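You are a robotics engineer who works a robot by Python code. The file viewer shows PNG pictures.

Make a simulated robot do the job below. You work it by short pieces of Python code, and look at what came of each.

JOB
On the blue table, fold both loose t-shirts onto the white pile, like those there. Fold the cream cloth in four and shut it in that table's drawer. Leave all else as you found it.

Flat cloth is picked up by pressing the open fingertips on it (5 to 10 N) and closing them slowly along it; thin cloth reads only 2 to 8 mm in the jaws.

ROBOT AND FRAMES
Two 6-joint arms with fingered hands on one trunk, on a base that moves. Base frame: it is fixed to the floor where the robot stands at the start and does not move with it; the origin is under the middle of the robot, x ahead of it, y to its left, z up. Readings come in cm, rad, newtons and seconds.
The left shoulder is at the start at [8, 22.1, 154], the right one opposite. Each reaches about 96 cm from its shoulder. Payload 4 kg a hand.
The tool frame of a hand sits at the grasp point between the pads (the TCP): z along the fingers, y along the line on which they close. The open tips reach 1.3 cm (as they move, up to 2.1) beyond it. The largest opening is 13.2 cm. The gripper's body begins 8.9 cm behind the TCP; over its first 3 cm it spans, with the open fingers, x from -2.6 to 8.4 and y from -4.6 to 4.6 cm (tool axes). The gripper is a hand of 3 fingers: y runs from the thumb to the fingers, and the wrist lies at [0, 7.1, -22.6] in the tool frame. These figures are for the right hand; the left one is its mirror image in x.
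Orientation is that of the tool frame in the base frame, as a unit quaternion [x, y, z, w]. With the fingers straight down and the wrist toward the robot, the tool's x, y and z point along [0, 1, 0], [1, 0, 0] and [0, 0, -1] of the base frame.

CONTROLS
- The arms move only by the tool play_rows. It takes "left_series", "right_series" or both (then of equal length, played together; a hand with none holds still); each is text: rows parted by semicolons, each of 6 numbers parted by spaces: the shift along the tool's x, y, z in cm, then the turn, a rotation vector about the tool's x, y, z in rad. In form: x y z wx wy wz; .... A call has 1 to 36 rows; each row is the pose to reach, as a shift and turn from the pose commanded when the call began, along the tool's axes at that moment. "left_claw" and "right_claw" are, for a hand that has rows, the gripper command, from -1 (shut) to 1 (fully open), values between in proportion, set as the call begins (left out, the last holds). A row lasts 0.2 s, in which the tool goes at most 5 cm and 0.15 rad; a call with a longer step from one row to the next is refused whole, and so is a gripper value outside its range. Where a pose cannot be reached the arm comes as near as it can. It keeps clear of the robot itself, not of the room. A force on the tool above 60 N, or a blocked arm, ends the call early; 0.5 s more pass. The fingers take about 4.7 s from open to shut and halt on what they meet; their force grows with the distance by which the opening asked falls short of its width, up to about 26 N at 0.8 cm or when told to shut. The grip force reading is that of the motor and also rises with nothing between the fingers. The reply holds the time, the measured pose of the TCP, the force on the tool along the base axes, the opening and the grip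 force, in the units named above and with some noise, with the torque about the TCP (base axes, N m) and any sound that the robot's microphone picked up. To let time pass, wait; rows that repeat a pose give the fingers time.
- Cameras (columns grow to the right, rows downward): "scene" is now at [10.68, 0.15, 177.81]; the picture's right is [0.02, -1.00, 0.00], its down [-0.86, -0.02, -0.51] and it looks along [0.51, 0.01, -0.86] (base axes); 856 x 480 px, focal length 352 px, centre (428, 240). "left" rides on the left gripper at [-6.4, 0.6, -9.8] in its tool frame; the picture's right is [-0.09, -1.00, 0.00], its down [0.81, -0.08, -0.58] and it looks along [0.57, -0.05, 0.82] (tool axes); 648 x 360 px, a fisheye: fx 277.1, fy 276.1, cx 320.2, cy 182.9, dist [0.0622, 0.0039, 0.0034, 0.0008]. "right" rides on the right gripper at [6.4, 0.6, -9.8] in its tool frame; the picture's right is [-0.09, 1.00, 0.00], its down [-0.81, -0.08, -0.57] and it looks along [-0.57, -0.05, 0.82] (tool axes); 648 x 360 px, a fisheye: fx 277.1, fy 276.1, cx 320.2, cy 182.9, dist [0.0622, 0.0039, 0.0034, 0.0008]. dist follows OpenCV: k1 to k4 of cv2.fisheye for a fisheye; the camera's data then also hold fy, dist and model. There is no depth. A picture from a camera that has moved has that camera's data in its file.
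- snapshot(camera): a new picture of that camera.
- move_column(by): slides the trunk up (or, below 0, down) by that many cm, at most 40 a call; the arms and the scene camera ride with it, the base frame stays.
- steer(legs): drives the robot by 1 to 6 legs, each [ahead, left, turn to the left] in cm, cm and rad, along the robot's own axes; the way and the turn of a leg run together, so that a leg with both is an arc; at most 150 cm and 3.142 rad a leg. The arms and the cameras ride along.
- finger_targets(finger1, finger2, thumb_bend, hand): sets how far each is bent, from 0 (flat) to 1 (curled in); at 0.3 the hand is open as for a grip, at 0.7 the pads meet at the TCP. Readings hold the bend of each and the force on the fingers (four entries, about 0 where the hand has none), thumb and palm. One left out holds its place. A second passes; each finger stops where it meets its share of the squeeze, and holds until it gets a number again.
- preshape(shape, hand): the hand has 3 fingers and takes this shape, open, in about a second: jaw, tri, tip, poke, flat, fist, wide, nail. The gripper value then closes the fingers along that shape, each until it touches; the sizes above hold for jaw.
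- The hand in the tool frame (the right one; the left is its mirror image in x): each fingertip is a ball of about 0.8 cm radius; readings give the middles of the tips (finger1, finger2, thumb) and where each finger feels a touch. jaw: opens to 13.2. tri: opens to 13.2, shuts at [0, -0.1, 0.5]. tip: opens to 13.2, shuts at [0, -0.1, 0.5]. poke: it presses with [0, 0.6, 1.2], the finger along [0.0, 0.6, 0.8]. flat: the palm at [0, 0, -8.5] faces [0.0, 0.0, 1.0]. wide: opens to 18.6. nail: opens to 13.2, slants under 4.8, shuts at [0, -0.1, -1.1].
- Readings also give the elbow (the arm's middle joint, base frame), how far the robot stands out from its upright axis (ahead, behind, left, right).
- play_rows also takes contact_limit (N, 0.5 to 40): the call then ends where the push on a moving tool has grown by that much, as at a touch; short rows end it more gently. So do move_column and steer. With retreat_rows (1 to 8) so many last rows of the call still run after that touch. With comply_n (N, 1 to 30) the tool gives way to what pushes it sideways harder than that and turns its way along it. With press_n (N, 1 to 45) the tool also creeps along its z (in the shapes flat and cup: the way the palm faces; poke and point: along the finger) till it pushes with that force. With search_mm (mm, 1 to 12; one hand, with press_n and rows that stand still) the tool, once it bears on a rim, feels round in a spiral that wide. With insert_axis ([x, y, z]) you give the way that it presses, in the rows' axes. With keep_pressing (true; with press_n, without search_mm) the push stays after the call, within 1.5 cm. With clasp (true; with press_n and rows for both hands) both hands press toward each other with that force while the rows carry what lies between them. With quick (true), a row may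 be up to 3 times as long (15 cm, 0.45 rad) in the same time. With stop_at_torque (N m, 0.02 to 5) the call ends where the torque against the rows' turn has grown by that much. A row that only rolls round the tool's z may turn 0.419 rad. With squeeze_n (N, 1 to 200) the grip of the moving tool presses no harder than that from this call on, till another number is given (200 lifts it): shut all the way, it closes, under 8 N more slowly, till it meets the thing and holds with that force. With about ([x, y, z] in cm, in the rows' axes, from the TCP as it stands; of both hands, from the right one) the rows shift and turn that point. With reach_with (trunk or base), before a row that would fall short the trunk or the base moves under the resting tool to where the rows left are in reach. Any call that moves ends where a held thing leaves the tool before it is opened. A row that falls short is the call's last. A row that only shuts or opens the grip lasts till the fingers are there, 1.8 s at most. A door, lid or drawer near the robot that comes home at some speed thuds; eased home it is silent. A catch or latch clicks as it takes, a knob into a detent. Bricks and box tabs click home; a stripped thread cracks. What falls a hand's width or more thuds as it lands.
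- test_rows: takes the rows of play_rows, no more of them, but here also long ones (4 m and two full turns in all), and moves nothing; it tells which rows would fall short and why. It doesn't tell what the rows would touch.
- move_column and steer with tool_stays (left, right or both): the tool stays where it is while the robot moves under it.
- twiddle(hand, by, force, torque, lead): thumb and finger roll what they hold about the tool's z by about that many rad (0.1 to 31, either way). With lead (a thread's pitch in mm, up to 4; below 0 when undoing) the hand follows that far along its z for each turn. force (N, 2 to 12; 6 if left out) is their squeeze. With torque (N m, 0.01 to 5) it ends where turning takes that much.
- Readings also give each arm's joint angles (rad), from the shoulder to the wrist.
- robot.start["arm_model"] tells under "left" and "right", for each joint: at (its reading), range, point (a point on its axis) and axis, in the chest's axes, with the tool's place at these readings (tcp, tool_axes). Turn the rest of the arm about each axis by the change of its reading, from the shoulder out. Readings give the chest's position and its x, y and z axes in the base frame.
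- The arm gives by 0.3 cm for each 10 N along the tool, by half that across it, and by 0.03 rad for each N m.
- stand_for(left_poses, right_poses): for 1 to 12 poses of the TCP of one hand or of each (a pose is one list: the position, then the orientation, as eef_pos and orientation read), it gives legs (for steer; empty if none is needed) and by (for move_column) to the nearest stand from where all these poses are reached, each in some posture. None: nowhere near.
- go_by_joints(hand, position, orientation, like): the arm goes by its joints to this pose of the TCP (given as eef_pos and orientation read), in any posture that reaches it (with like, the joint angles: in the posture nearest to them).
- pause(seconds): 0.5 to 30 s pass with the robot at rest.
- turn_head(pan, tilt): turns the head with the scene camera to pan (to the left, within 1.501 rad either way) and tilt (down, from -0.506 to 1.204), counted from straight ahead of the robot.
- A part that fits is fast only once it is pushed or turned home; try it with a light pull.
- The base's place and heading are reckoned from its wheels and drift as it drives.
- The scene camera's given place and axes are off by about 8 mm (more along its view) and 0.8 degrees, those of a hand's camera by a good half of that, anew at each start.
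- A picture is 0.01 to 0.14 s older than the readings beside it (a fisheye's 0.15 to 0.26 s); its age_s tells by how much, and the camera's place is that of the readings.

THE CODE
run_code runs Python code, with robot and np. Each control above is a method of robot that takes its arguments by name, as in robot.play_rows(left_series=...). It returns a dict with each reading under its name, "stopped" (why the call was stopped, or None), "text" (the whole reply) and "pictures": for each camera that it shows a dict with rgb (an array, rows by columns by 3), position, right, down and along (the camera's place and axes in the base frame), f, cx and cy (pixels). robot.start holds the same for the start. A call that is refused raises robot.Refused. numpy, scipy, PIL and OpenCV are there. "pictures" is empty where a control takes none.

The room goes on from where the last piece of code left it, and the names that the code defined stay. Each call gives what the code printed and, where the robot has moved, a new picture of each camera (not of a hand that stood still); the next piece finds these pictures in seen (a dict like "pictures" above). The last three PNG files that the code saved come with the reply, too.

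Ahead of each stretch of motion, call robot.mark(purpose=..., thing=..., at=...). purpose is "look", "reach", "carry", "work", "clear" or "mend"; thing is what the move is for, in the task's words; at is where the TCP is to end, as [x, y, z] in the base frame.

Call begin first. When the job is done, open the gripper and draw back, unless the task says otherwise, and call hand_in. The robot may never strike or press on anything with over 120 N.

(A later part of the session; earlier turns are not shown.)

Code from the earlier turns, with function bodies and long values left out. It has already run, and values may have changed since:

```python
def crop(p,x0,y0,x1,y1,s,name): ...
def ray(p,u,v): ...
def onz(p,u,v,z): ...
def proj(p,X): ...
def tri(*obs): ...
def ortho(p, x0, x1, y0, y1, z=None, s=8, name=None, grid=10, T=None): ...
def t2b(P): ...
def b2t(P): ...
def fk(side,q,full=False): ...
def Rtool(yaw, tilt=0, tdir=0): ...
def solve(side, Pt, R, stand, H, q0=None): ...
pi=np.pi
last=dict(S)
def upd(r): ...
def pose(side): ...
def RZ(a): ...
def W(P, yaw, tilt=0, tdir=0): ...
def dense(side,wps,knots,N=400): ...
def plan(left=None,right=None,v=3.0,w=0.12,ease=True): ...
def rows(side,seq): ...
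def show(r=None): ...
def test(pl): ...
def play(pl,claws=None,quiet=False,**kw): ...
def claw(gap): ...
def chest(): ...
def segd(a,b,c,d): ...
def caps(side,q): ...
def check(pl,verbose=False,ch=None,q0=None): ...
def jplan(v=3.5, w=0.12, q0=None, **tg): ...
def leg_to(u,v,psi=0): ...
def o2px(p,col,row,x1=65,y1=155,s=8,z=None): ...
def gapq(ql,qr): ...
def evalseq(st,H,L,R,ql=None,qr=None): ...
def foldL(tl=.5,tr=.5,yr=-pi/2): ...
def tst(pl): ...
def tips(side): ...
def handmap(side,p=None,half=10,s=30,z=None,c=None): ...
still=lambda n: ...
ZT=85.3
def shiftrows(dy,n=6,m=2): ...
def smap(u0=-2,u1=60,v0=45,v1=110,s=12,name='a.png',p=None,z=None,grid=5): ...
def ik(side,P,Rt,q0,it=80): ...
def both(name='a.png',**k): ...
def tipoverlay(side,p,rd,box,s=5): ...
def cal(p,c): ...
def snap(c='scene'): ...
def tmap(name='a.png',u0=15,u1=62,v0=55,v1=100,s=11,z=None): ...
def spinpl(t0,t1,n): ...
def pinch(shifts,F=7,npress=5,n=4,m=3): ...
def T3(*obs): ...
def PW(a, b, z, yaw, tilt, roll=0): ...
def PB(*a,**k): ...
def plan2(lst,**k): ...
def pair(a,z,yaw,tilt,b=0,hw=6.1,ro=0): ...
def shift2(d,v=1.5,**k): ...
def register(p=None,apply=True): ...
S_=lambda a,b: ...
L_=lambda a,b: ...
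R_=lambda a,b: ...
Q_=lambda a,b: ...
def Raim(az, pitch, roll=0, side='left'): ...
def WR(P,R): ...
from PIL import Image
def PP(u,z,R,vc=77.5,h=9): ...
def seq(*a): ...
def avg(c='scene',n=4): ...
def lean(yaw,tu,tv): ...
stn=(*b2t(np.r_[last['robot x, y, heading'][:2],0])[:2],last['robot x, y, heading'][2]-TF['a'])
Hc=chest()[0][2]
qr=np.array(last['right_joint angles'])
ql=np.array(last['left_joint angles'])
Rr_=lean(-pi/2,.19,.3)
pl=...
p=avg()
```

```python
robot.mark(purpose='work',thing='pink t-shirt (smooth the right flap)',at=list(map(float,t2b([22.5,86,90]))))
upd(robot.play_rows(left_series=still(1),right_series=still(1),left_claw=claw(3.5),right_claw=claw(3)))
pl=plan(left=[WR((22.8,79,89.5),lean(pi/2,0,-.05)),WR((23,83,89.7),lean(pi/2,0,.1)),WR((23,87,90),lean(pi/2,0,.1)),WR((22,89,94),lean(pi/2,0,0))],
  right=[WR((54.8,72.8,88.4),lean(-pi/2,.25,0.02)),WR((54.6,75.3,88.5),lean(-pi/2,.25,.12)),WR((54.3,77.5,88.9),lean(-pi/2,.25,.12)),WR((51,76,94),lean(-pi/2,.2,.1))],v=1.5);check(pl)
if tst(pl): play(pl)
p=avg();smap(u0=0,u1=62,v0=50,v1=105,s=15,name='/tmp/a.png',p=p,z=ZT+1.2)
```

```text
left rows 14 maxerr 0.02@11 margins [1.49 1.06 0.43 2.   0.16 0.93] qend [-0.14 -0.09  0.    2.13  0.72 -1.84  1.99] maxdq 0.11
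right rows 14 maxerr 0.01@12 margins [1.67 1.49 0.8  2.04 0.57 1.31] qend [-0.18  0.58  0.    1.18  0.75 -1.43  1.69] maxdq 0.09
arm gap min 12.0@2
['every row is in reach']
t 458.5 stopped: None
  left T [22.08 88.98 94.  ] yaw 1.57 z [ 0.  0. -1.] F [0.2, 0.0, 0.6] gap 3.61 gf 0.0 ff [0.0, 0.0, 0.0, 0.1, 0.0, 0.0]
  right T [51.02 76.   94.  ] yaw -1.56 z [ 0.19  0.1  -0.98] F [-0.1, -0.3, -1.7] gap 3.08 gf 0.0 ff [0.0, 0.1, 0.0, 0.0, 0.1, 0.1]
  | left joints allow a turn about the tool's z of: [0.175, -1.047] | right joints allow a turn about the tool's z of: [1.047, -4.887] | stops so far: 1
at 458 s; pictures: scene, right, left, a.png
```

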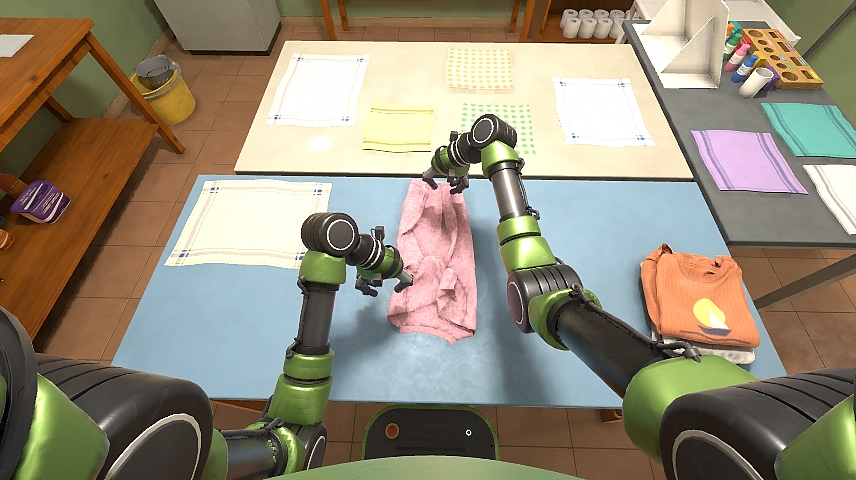

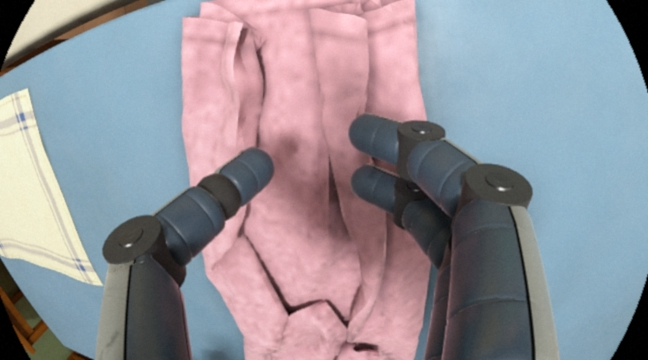

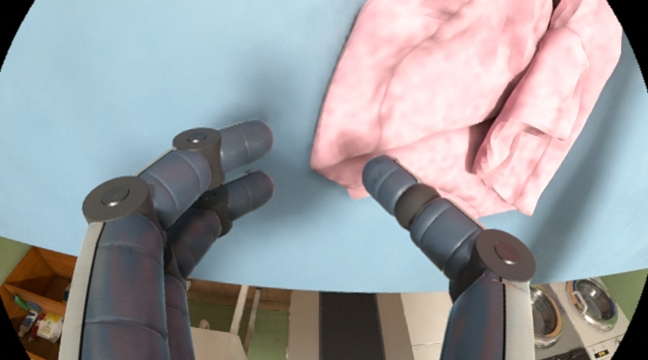

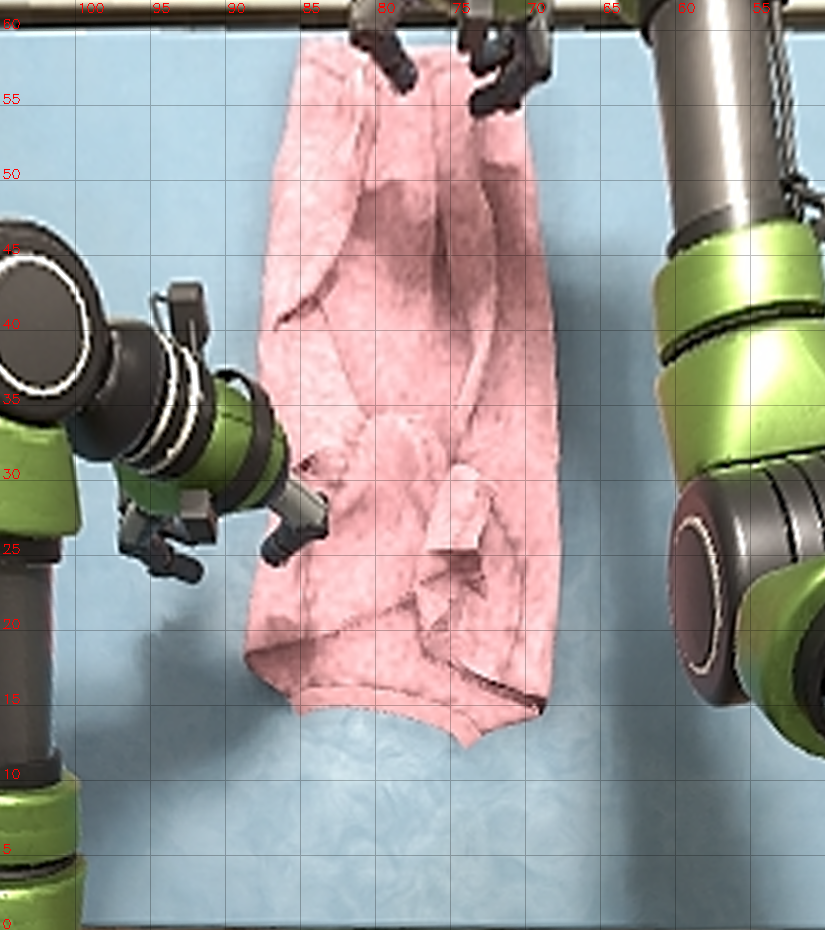

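```python
qr=np.array(last['right_joint angles']);ql=np.array(last['left_joint angles'])
for nm,PL,PR in [('pinch',(18.7,85.3,86.9),(16.8,71.5,86.9)),('pull',(15.5,85.3,90),(15,71.5,90)),('top',(32,85,99),(32,71.2,99)),('end',(53.5,84.8,90.5),(53.5,71,90.5)),('sweep',(62,84.8,90.5),(62,71,90.5)),('scoop',(36,84.5,88),(36,71.5,88))]:
  for yaw,tu in [(2.3,0),(2.45,0),(2.6,0),(2.6,.15),(2.6,.35),(2.8,.35),(2.8,.65),(3.0,.65)]:
    q1,e1=solve('left',PL,lean(yaw,tu,0),stn,Hc,ql);q2,e2=solve('right',PR,lean(-yaw,tu,0),stn,Hc,qr)
    if max(e1,e2)<.3: print(nm,yaw,tu,gapq(q1,q2)[0],q1[[3,5,6]],q2[[3,5,6]])
```

```text
pinch 2.3 0 4.9 [ 2.11 -1.18  2.66] [ 2.15 -1.16  2.68]
pinch 2.45 0 4.9 [ 2.12 -1.13  2.86] [ 2.15 -1.12  2.88]
pull 2.3 0 4.8 [ 2.26 -1.23  2.74] [ 2.26 -1.23  2.73]
pull 2.45 0 4.8 [ 2.26 -1.19  2.93] [ 2.27 -1.19  2.93]
top 2.3 0 4.8 [ 2.04 -1.56  2.68] [ 2.03 -1.56  2.66]
top 2.45 0 4.8 [ 2.05 -1.52  2.81] [ 2.05 -1.52  2.8 ]
top 2.6 0 4.8 [ 2.06 -1.49  2.96] [ 2.06 -1.49  2.94]
top 2.6 0.15 4.8 [ 2.14 -1.33  2.93] [ 2.13 -1.33  2.91]
top 2.6 0.35 4.8 [ 2.2  -1.08  2.92] [ 2.2  -1.08  2.89]
end 2.3 0 4.8 [ 0.98 -1.1   2.38] [ 0.97 -1.11  2.36]
end 2.45 0 4.8 [ 1.02 -1.05  2.56] [ 1.02 -1.05  2.53]
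end 2.6 0 4.8 [ 1.05 -1.01  2.74] [ 1.04 -1.01  2.72]
end 2.6 0.15 4.8 [ 1.2  -0.9   2.72] [ 1.19 -0.91  2.7 ]
end 2.6 0.35 4.8 [ 1.32 -0.71  2.68] [ 1.32 -0.72  2.64]
sweep 2.6 0.15 4.8 [ 0.57 -0.65  2.57] [ 0.55 -0.64  2.54]
sweep 2.6 0.35 4.8 [ 0.85 -0.55  2.54] [ 0.84 -0.55  2.5 ]
sweep 2.8 0.35 4.8 [ 0.87 -0.49  2.95] [ 0.86 -0.49  2.9 ]
scoop 2.3 0 4.0 [ 1.69 -1.24  2.54] [ 1.68 -1.25  2.52]
scoop 2.45 0 4.0 [ 1.7  -1.19  2.71] [ 1.7  -1.2   2.68]
scoop 2.6 0 4.0 [ 1.72 -1.16  2.89] [ 1.71 -1.16  2.86]
scoop 2.6 0.15 4.0 [ 1.79 -1.    2.87] [ 1.78 -1.    2.84]
scoop 2.6 0.35 4.0 [ 1.84 -0.75  2.87] [ 1.84 -0.75  2.83]
at 458 s; pictures: none, as the robot has not moved
```

```python
robot.mark(purpose='reach',thing='pink t-shirt (shoulders)',at=list(map(float,t2b([18.8,85.2,87.5]))))
pl=plan(left=[W((20.5,88,94),1.95),W((19,86,92.5),2.3),W((18.8,85.2,90.8),2.4)],right=[WR((38,71,97),lean(-1.85,.1,0)),W((21,70,94.5),-2.3),W((16.7,71.8,90.8),-2.4)],v=3.5);check(pl)
if tst(pl): play(pl,claws=dict(left=claw(3.3),right=claw(3.3)))
both('/tmp/b.png',half=8,s=36,z=ZT+1.2)
```

```text
left rows 13 maxerr 0.01@0 margins [1.45 0.86 0.3  2.15 0.19 0.18] qend [-0.42 -0.29  0.    2.22  0.22 -1.26  2.83] maxdq 0.09
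right rows 13 maxerr 0.02@0 margins [1.42 0.81 0.29 2.12 0.4  0.15] qend [-0.45 -0.35  0.    2.26  0.2  -1.24  2.85] maxdq 0.16
arm gap min 4.6@12
['every row is in reach']
t 462.1 stopped: None
  left T [18.75 85.16 90.76] yaw 2.40 z [-0.01  0.   -1.  ] F [0.0, 0.0, 0.5] gap 3.12 gf 0.0 ff [0.0, 0.0, 0.0, 0.0, 0.0, 0.0]
  right T [16.66 71.67 90.86] yaw -2.40 z [ 0.  0. -1.] F [0.2, 0.3, -0.6] gap 3.23 gf 0.0 ff [0.1, 0.0, 0.1, 0.0, 0.0, 0.0]
  | left joints allow a turn about the tool's z of: [1.222, 0.0] | right joints allow a turn about the tool's z of: [0.0, -1.222] | stops so far: 1
at 462 s; pictures: scene, right, left, b.png
```

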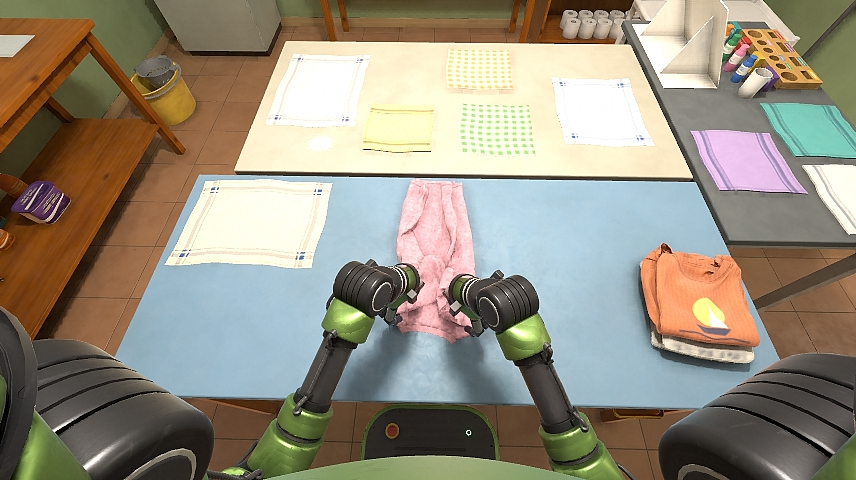

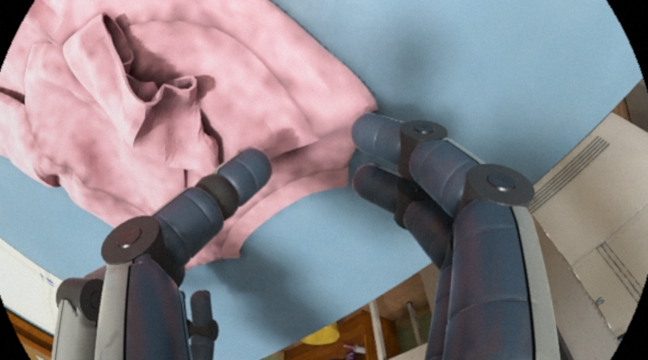

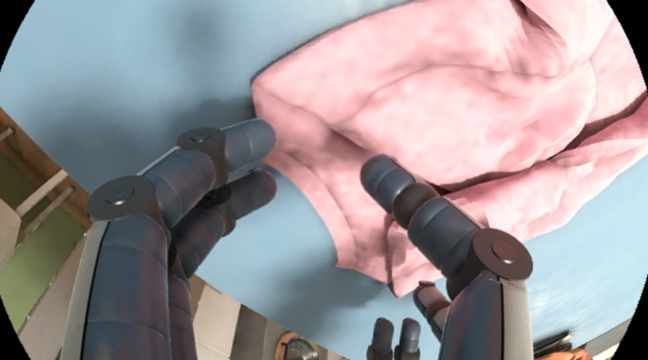

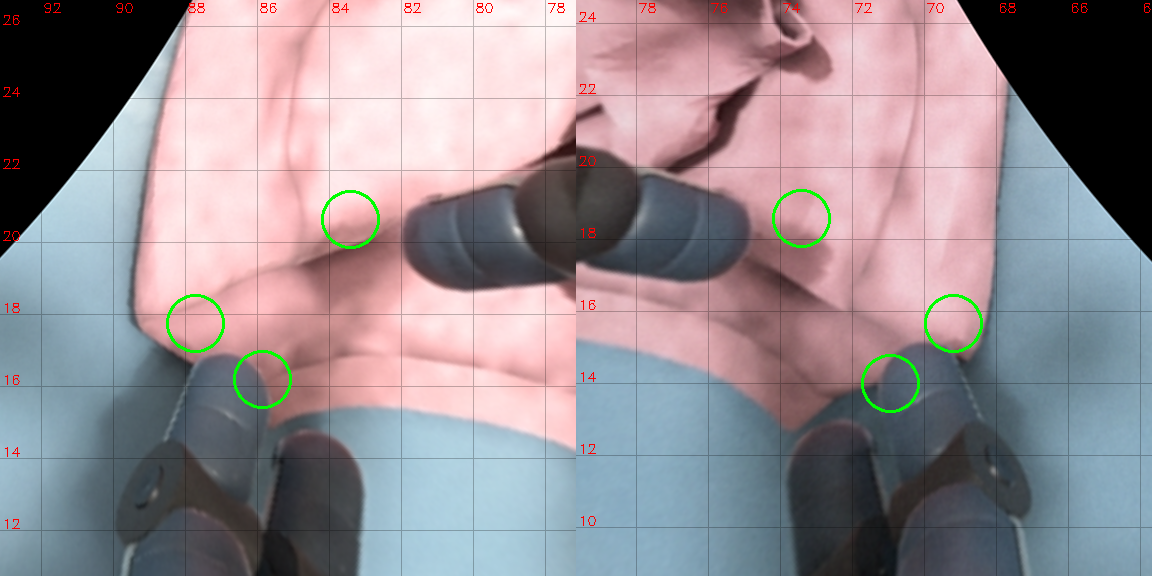

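```python
play(plan(left=[W((18.8,85.3,87.6),2.4)],right=[W((16.9,71.7,87.6),-2.4)],v=1.6),quiet=True)
pinch(dict(left=-.8,right=-.8),F=8,npress=5,n=3,m=4)
robot.mark(purpose='work',thing='pink t-shirt (fold in half)',at=list(map(float,t2b([53.5,77.6,90.5]))))
pl=plan(left=[W((16,84.7,89.5),2.4),W((17,84.6,94),2.4),W((26,84.4,99),2.42),W((38,84.2,99.5),2.48)],right=[W((15.6,72.2,89.5),-2.4),W((17,72.1,94),-2.4),W((26,71.9,99),-2.42),W((38,71.7,99.5),-2.48)],v=2);check(pl)
if tst(pl): play(pl)
p=avg();crop(p,360,160,520,330,6,'/tmp/b.png')
```

```text
pressed [('left', 86.71, [0.5, 0.2, 8.0]), ('right', 86.7, [0.0, -0.1, 9.7])]
t 467.0 stopped: None
  left T [19.43 84.69 86.65] yaw 2.40 z [ 0.01 -0.01 -1.  ] F [0.9, -1.0, 6.3] gap 0.11 gf 25.8 ff [0.0, 0.0, 0.1, 0.1, 0.0, 0.1]
  right T [17.55 72.25 86.76] yaw -2.40 z [ 0.  0. -1.] F [-1.6, -0.7, 8.3] gap 0.02 gf 0.1 ff [0.0, 0.0, 0.0, 0.1, 0.1, 0.0]
  | left_mean force: [0.7, -0.56, 7.49] | right_mean force: [-0.4, 0.08, 8.68] | left joints allow a turn about the tool's z of: [1.396, 0.0] | right joints allow a turn about the tool's z of: [0.0, -1.396] | stops so far: 1
left rows 19 maxerr 0.01@0 margins [1.39 0.79 0.24 2.62 0.47 0.11] qend [-0.27  0.27  0.    1.86  0.25 -1.48  2.82] maxdq 0.06
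right rows 19 maxerr 0.01@18 margins [1.39 0.78 0.24 2.6  0.47 0.13] qend [-0.25  0.27  0.    1.87  0.26 -1.49  2.79] maxdq 0.06
arm gap min 3.5@6
['every row is in reach']
t 472.0 stopped: None
  left T [38.08 84.12 99.06] yaw 2.47 z [-0.  0. -1.] F [0.0, -0.2, 0.1] gap 0.11 gf 25.6 ff [0.0, 0.0, 0.0, 0.0, 0.0, 0.0]
  right T [38.06 71.76 99.01] yaw -2.47 z [-0.   -0.01 -1.  ] F [-0.8, 0.7, -0.4] gap 0.07 gf 26.1 ff [0.1, 0.1, 0.0, 0.1, 0.0, 0.1]
  | left joints allow a turn about the tool's z of: [1.222, -0.175] | right joints allow a turn about the tool's z of: [0.175, -1.047] | stops so far: 1
at 472 s; pictures: scene, right, left, b.png
```

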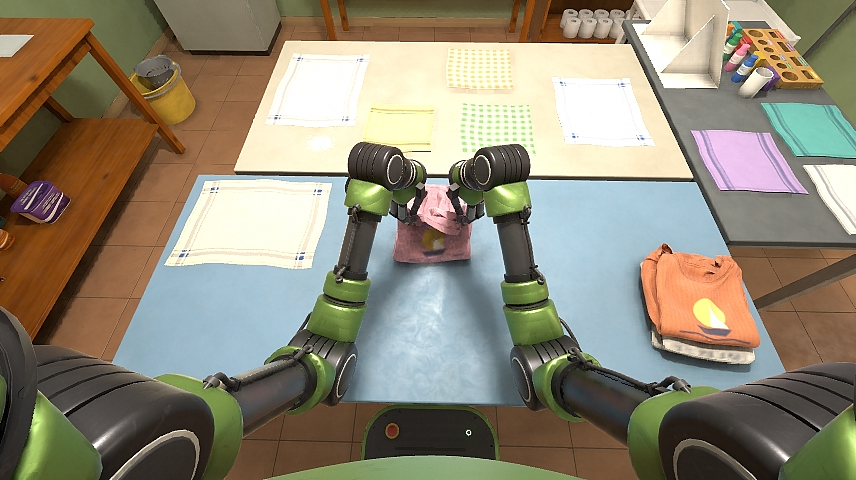

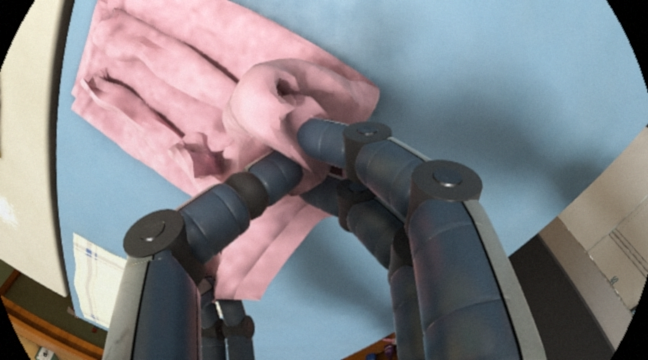

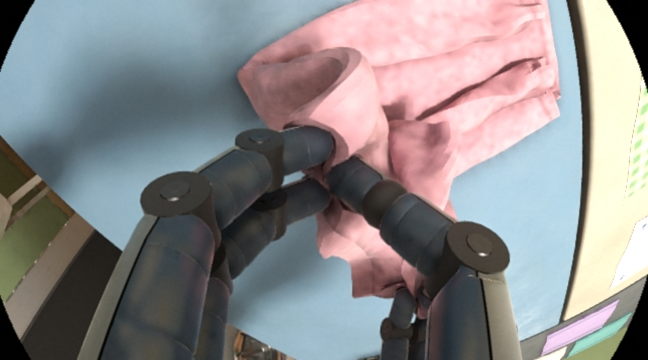

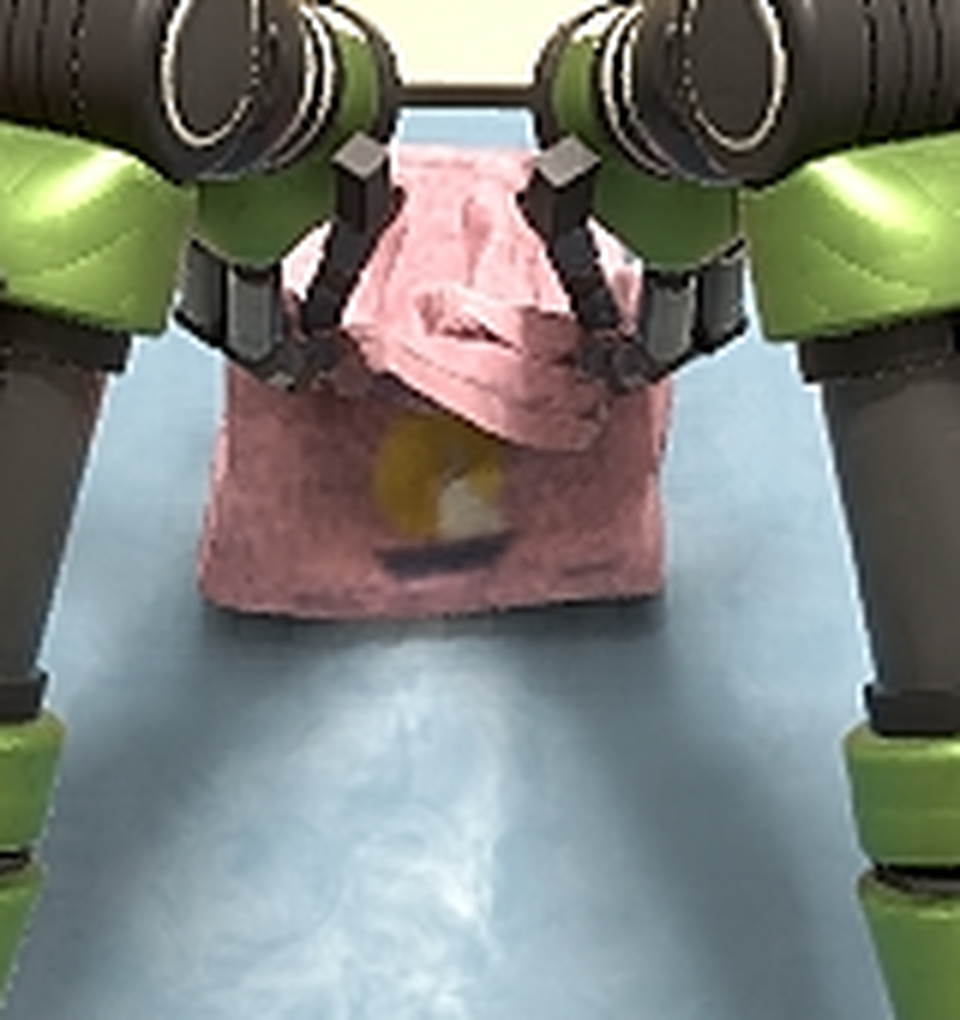

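```python
hem=b2t(onz(p,360+460/6,160+148/6,ZT+1));print(hem)
ue=hem[0]-3.3
pl=plan(left=[W((46,84,97),2.5,.08,pi),W((ue-1.3,83.9,93),2.55,.12,pi),W((ue,83.9,90.3),2.55,.1,pi)],right=[W((46,71.5,97),-2.5,.08,pi),W((ue-1.3,71.4,93),-2.55,.12,pi),W((ue,71.4,90.3),-2.55,.1,pi)],v=2);check(pl)
if tst(pl): play(pl)
p=avg();crop(p,360,140,520,290,6,'/tmp/b.png')
tmap('/tmp/c.png',u0=28,u1=66,v0=60,v1=96,s=13,z=ZT+2.5)
```

```text
[57.57 77.32 86.3 ]
left rows 12 maxerr 0.01@9 margins [1.6  1.42 0.75 2.56 0.54 0.19] qend [-0.2   0.74  0.    0.84  0.3  -1.03  2.69] maxdq 0.12
right rows 12 maxerr 0.01@9 margins [1.62 1.43 0.74 2.54 0.53 0.22] qend [-0.18  0.73  0.    0.86  0.32 -1.05  2.66] maxdq 0.12
arm gap min 3.3@0
['every row is in reach']
t 475.1 stopped: None
  left T [54.33 83.86 90.36] yaw 2.55 z [-0.1 -0.  -1. ] F [-0.1, -0.6, 0.3] gap 0.11 gf 25.8 ff [0.1, 0.0, 0.0, 0.0, 0.0, 0.0]
  right T [54.27 71.3  90.29] yaw -2.55 z [-0.1  -0.   -0.99] F [-0.7, 1.3, -1.0] gap 0.07 gf 26.4 ff [0.1, 0.1, 0.0, 0.0, 0.0, 0.0]
  | left joints allow a turn about the tool's z of: [0.698, -0.175] | right joints allow a turn about the tool's z of: [0.175, -0.698] | stops so far: 1
at 475 s; pictures: scene, right, left, b.png, c.png
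```

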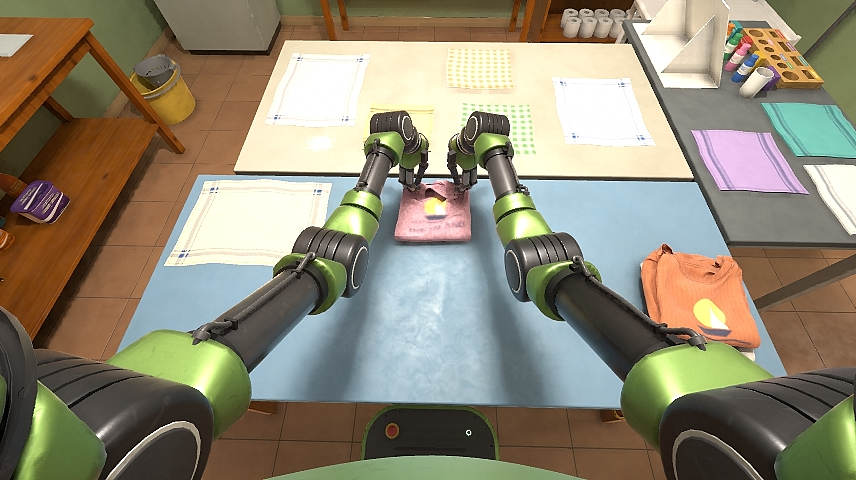

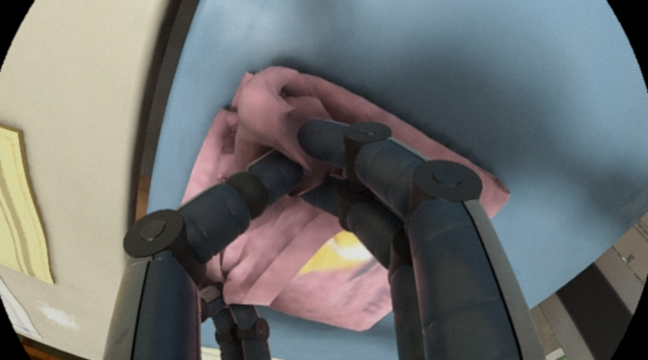

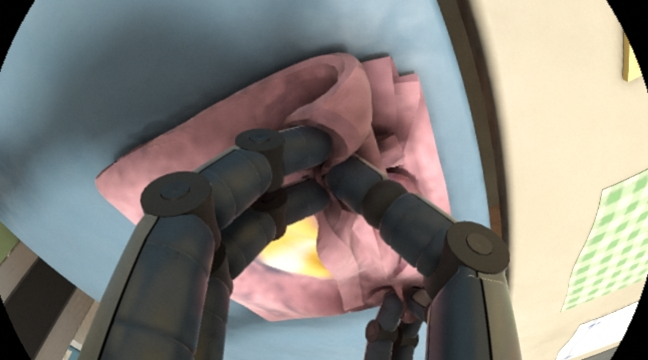

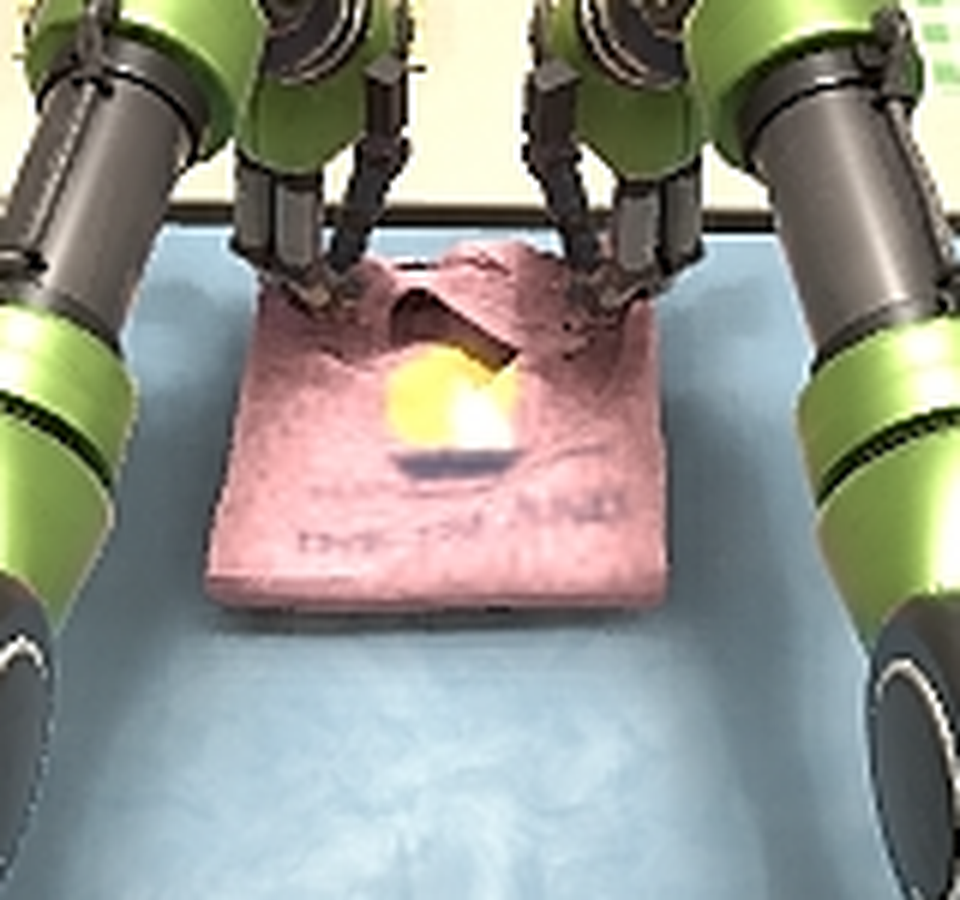

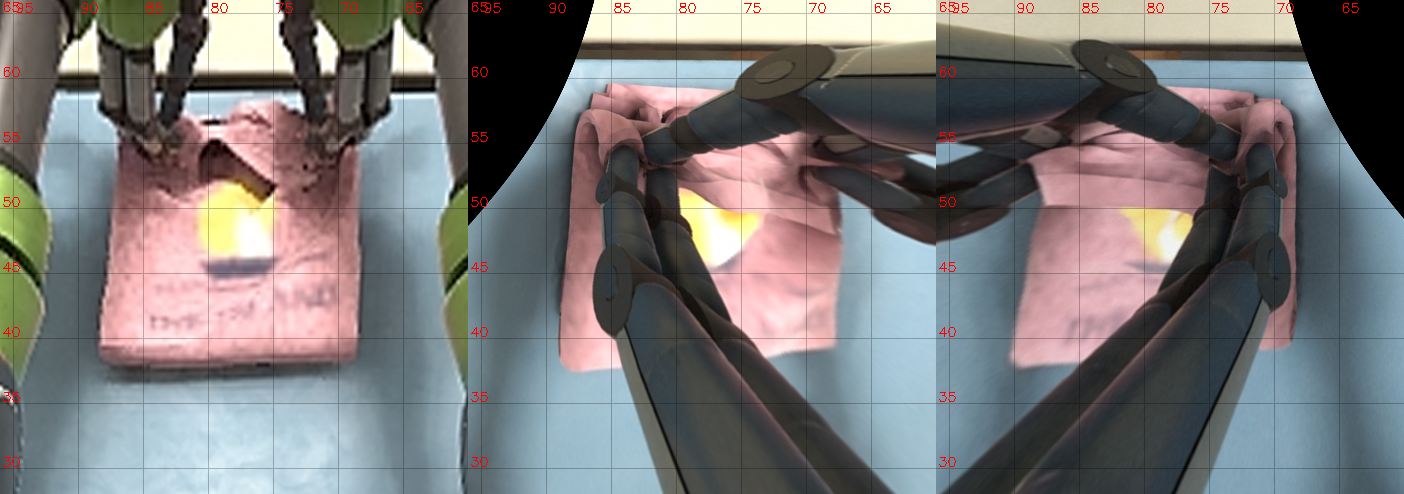

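```python
robot.mark(purpose='work',thing='pink t-shirt (smooth the collar end)',at=list(map(float,t2b([63.5,77.6,91]))))
upd(robot.play_rows(left_series=still(1),right_series=still(1),left_claw=claw(3.8),right_claw=claw(3.8)))
def PR2(u,z,yaw,tu,vl=83.9,vr=71.4): return WR((u,vl,z),lean(yaw,tu,0)),WR((u,vr,z),lean(-yaw,tu,0))
S_=[PR2(56.5,90.1,2.6,.08),PR2(60,90.2,2.65,.25),PR2(63.5,90.3,2.65,.4),PR2(62.5,94.5,2.65,.4),PR2(50,98,2.6,.3)]
pl=plan(left=[s[0] for s in S_[:4]],right=[s[1] for s in S_[:4]],v=1.4);check(pl)
if tst(pl): play(pl)
p=avg();crop(p,360,140,520,290,6,'/tmp/b.png')
tmap('/tmp/c.png',u0=28,u1=66,v0=60,v1=96,s=13,z=ZT+2.5)
```

```text
left rows 12 maxerr 0.01@10 margins [1.64 1.45 0.76 2.57 1.01 0.28] qend [-0.22  0.63  0.    1.01  0.2  -0.6   2.7 ] maxdq 0.10
right rows 12 maxerr 0.01@10 margins [1.67 1.46 0.78 2.55 1.   0.32] qend [-0.2   0.63  0.    1.03  0.24 -0.61  2.65] maxdq 0.10
arm gap min 3.5@6
['every row is in reach']
t 479.5 stopped: None
  left T [62.45 83.89 94.49] yaw 2.61 z [ 0.39  0.   -0.92] F [-0.4, -0.7, 0.2] gap 3.72 gf 0.0 ff [0.0, 0.1, 0.1, 0.1, 0.0, 0.0]
  right T [62.41 71.35 94.52] yaw -2.61 z [ 0.39  0.   -0.92] F [-0.2, -1.5, -1.1] gap 3.78 gf 0.0 ff [0.1, 0.1, 0.1, 0.0, 0.1, 0.0]
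  | left joints allow a turn about the tool's z of: [1.396, -0.175] | right joints allow a turn about the tool's z of: [0.175, -1.571] | stops so far: 1
at 480 s; pictures: scene, right, left, b.png, c.png
```

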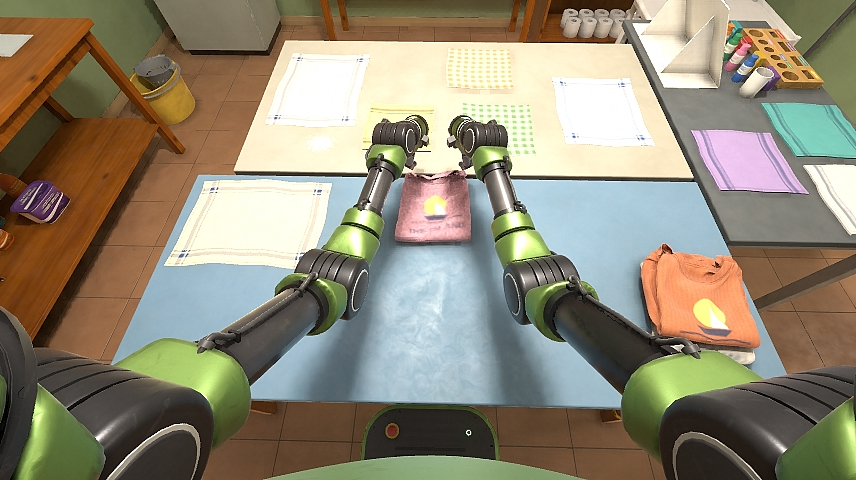

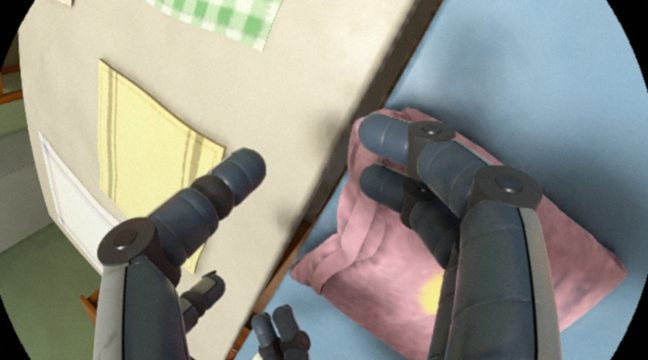

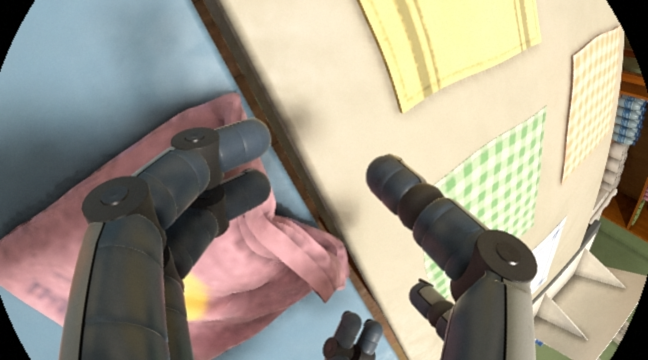

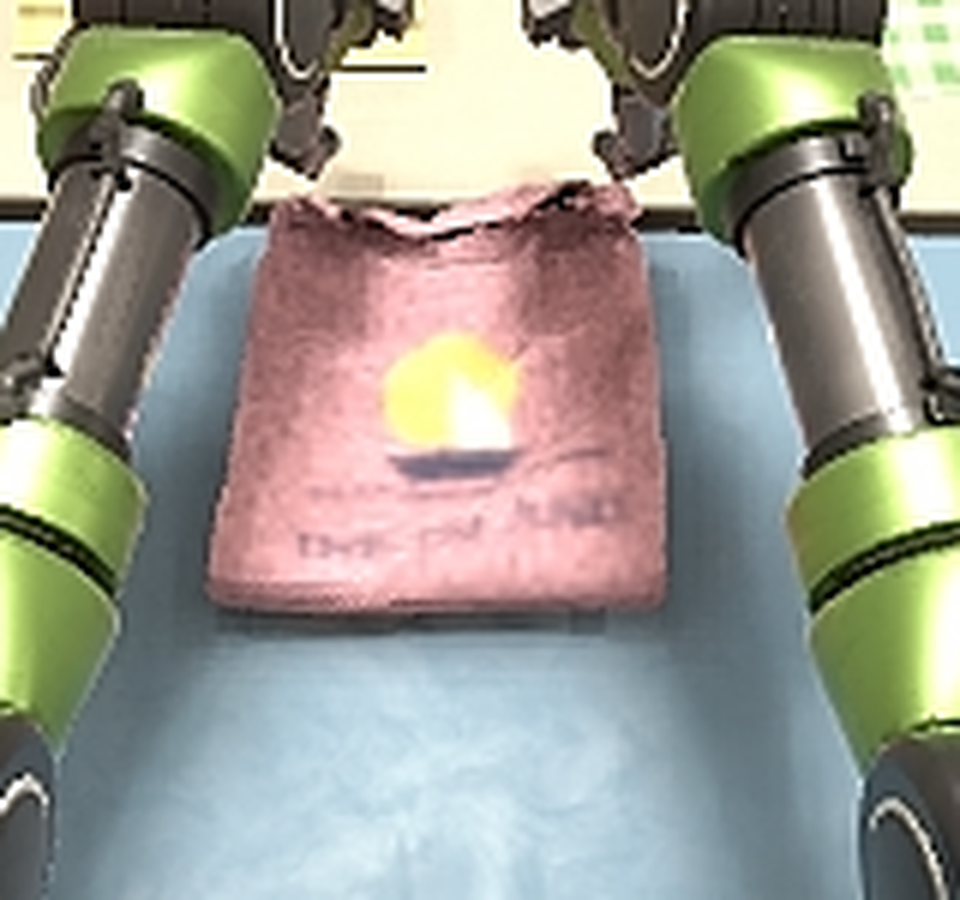

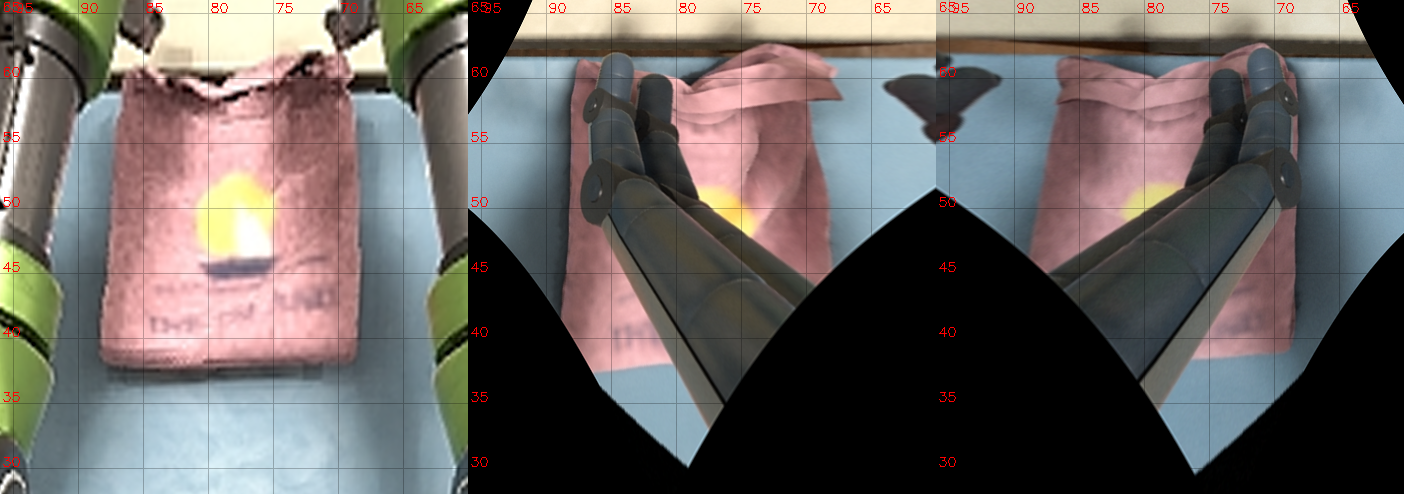

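```python
robot.mark(purpose='reach',thing='pink t-shirt (fold edge)',at=list(map(float,t2b([38.8,78.5,87.5]))))
yw=2.62;th_=.35
RsL=Rtool(yw,th_,yw-pi);RsR=Rtool(-yw,th_,pi-yw)
print(RsL[:,0],RsL[:,1],RsL[:,2])
pl=plan(left=[WR((50,85,96.5),lean(2.6,.35,-.08)),WR((38,86.5,92.5),RsL)],right=[WR((50,71,96.5),lean(-2.6,.35,.08)),WR((38.5,70.5,92.5),RsR)],v=3.2);check(pl)
if tst(pl): play(pl,claws=dict(left=claw(4.3),right=claw(4.3)))
both('/tmp/b.png',half=8,s=36,z=ZT+1.5)
pL=snap('left');pR=snap('right');p=avg()
```

```text
[-0.5  -0.87 -0.  ] [-0.81  0.47 -0.34] [ 0.3  -0.17 -0.94]
left rows 11 maxerr 0.01@0 margins [1.64 1.12 0.65 2.5  1.07 0.25] qend [-0.19 -0.03  0.    1.91  0.37 -0.89  2.74] maxdq 0.15
right rows 11 maxerr 0.01@10 margins [1.67 1.14 0.67 2.49 1.07 0.27] qend [-0.19 -0.01  0.    1.9   0.37 -0.89  2.73] maxdq 0.15
arm gap min 3.8@0
['every row is in reach']
t 482.3 stopped: None
  left T [38.04 86.52 92.53] yaw 2.62 z [ 0.3  -0.17 -0.94] F [0.2, -0.8, 0.8] gap 4.11 gf 0.0 ff [0.1, 0.0, 0.0, 0.0, 0.1, 0.1]
  right T [38.52 70.69 92.52] yaw -2.63 z [ 0.3   0.17 -0.94] F [0.3, -0.8, -1.3] gap 4.27 gf 0.0 ff [0.0, 0.0, 0.1, 0.0, 0.0, 0.0]
  | left joints allow a turn about the tool's z of: [1.745, -0.175] | right joints allow a turn about the tool's z of: [0.175, -1.92] | stops so far: 1
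at 482 s; pictures: scene, right, left, b.png
```

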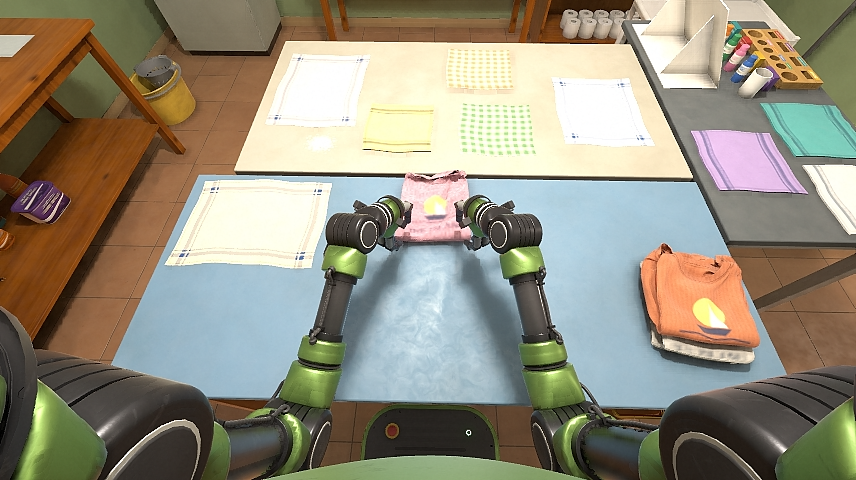

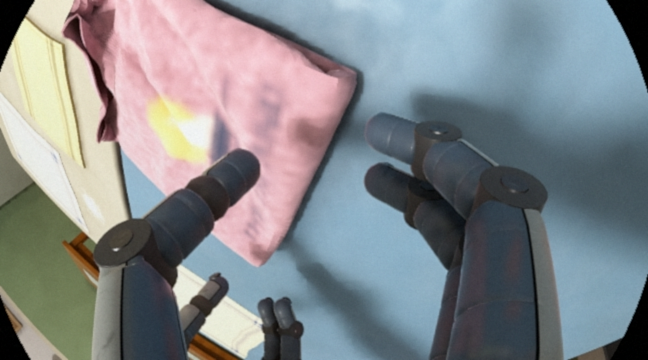

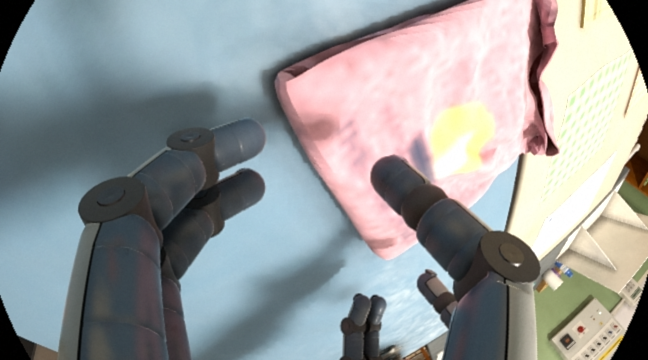

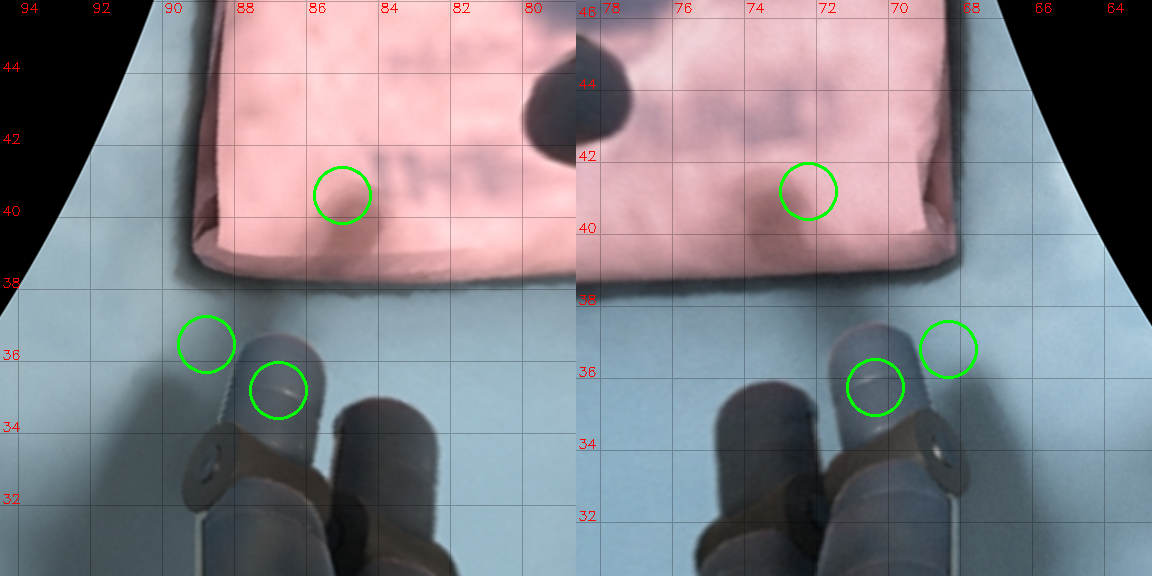

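```python
X,res=tri((pL,281,72),(pR,259,265));print(b2t(X),res)
PLs=np.array([39.3,86,87.65]);PRs=np.array([39.85,71.1,87.65])
pl=plan(left=[WR(PLs+[-.4,.1,2],RsL),WR(PLs,RsL)],right=[WR(PRs+[-.4,-.1,2],RsR),WR(PRs,RsR)],v=1.5)
play(pl,contact_limit=12)
print(b2t(tips('left')),b2t(tips('right')))
both('/tmp/b.png',half=8,s=36,z=ZT+1.5)
```

```text
[39.18 89.37 87.69] [0.02871030482949596, 0.028710304829489757]
t 484.9 stopped: None
  left T [39.22 85.99 87.67] yaw 2.62 z [ 0.3  -0.18 -0.94] F [0.2, -0.7, 0.8] gap 4.11 gf 0.1 ff [0.1, 0.0, 0.0, 0.0, 0.0, 0.0]
  right T [39.8  71.08 87.64] yaw -2.62 z [ 0.29  0.17 -0.94] F [-0.7, -0.5, -1.6] gap 4.27 gf 0.0 ff [0.0, 0.0, 0.1, 0.0, 0.0, 0.0]
  | left joints allow a turn about the tool's z of: [2.094, -0.175] | right joints allow a turn about the tool's z of: [0.175, -2.094] | stops so far: 1
[[37.66 88.24 86.14]
 [36.36 86.26 86.22]
 [41.78 84.46 88.29]] [[38.09 68.72 86.21]
 [37.01 70.74 86.13]
 [42.48 72.65 88.31]]
at 485 s; pictures: scene, right, left, b.png
```

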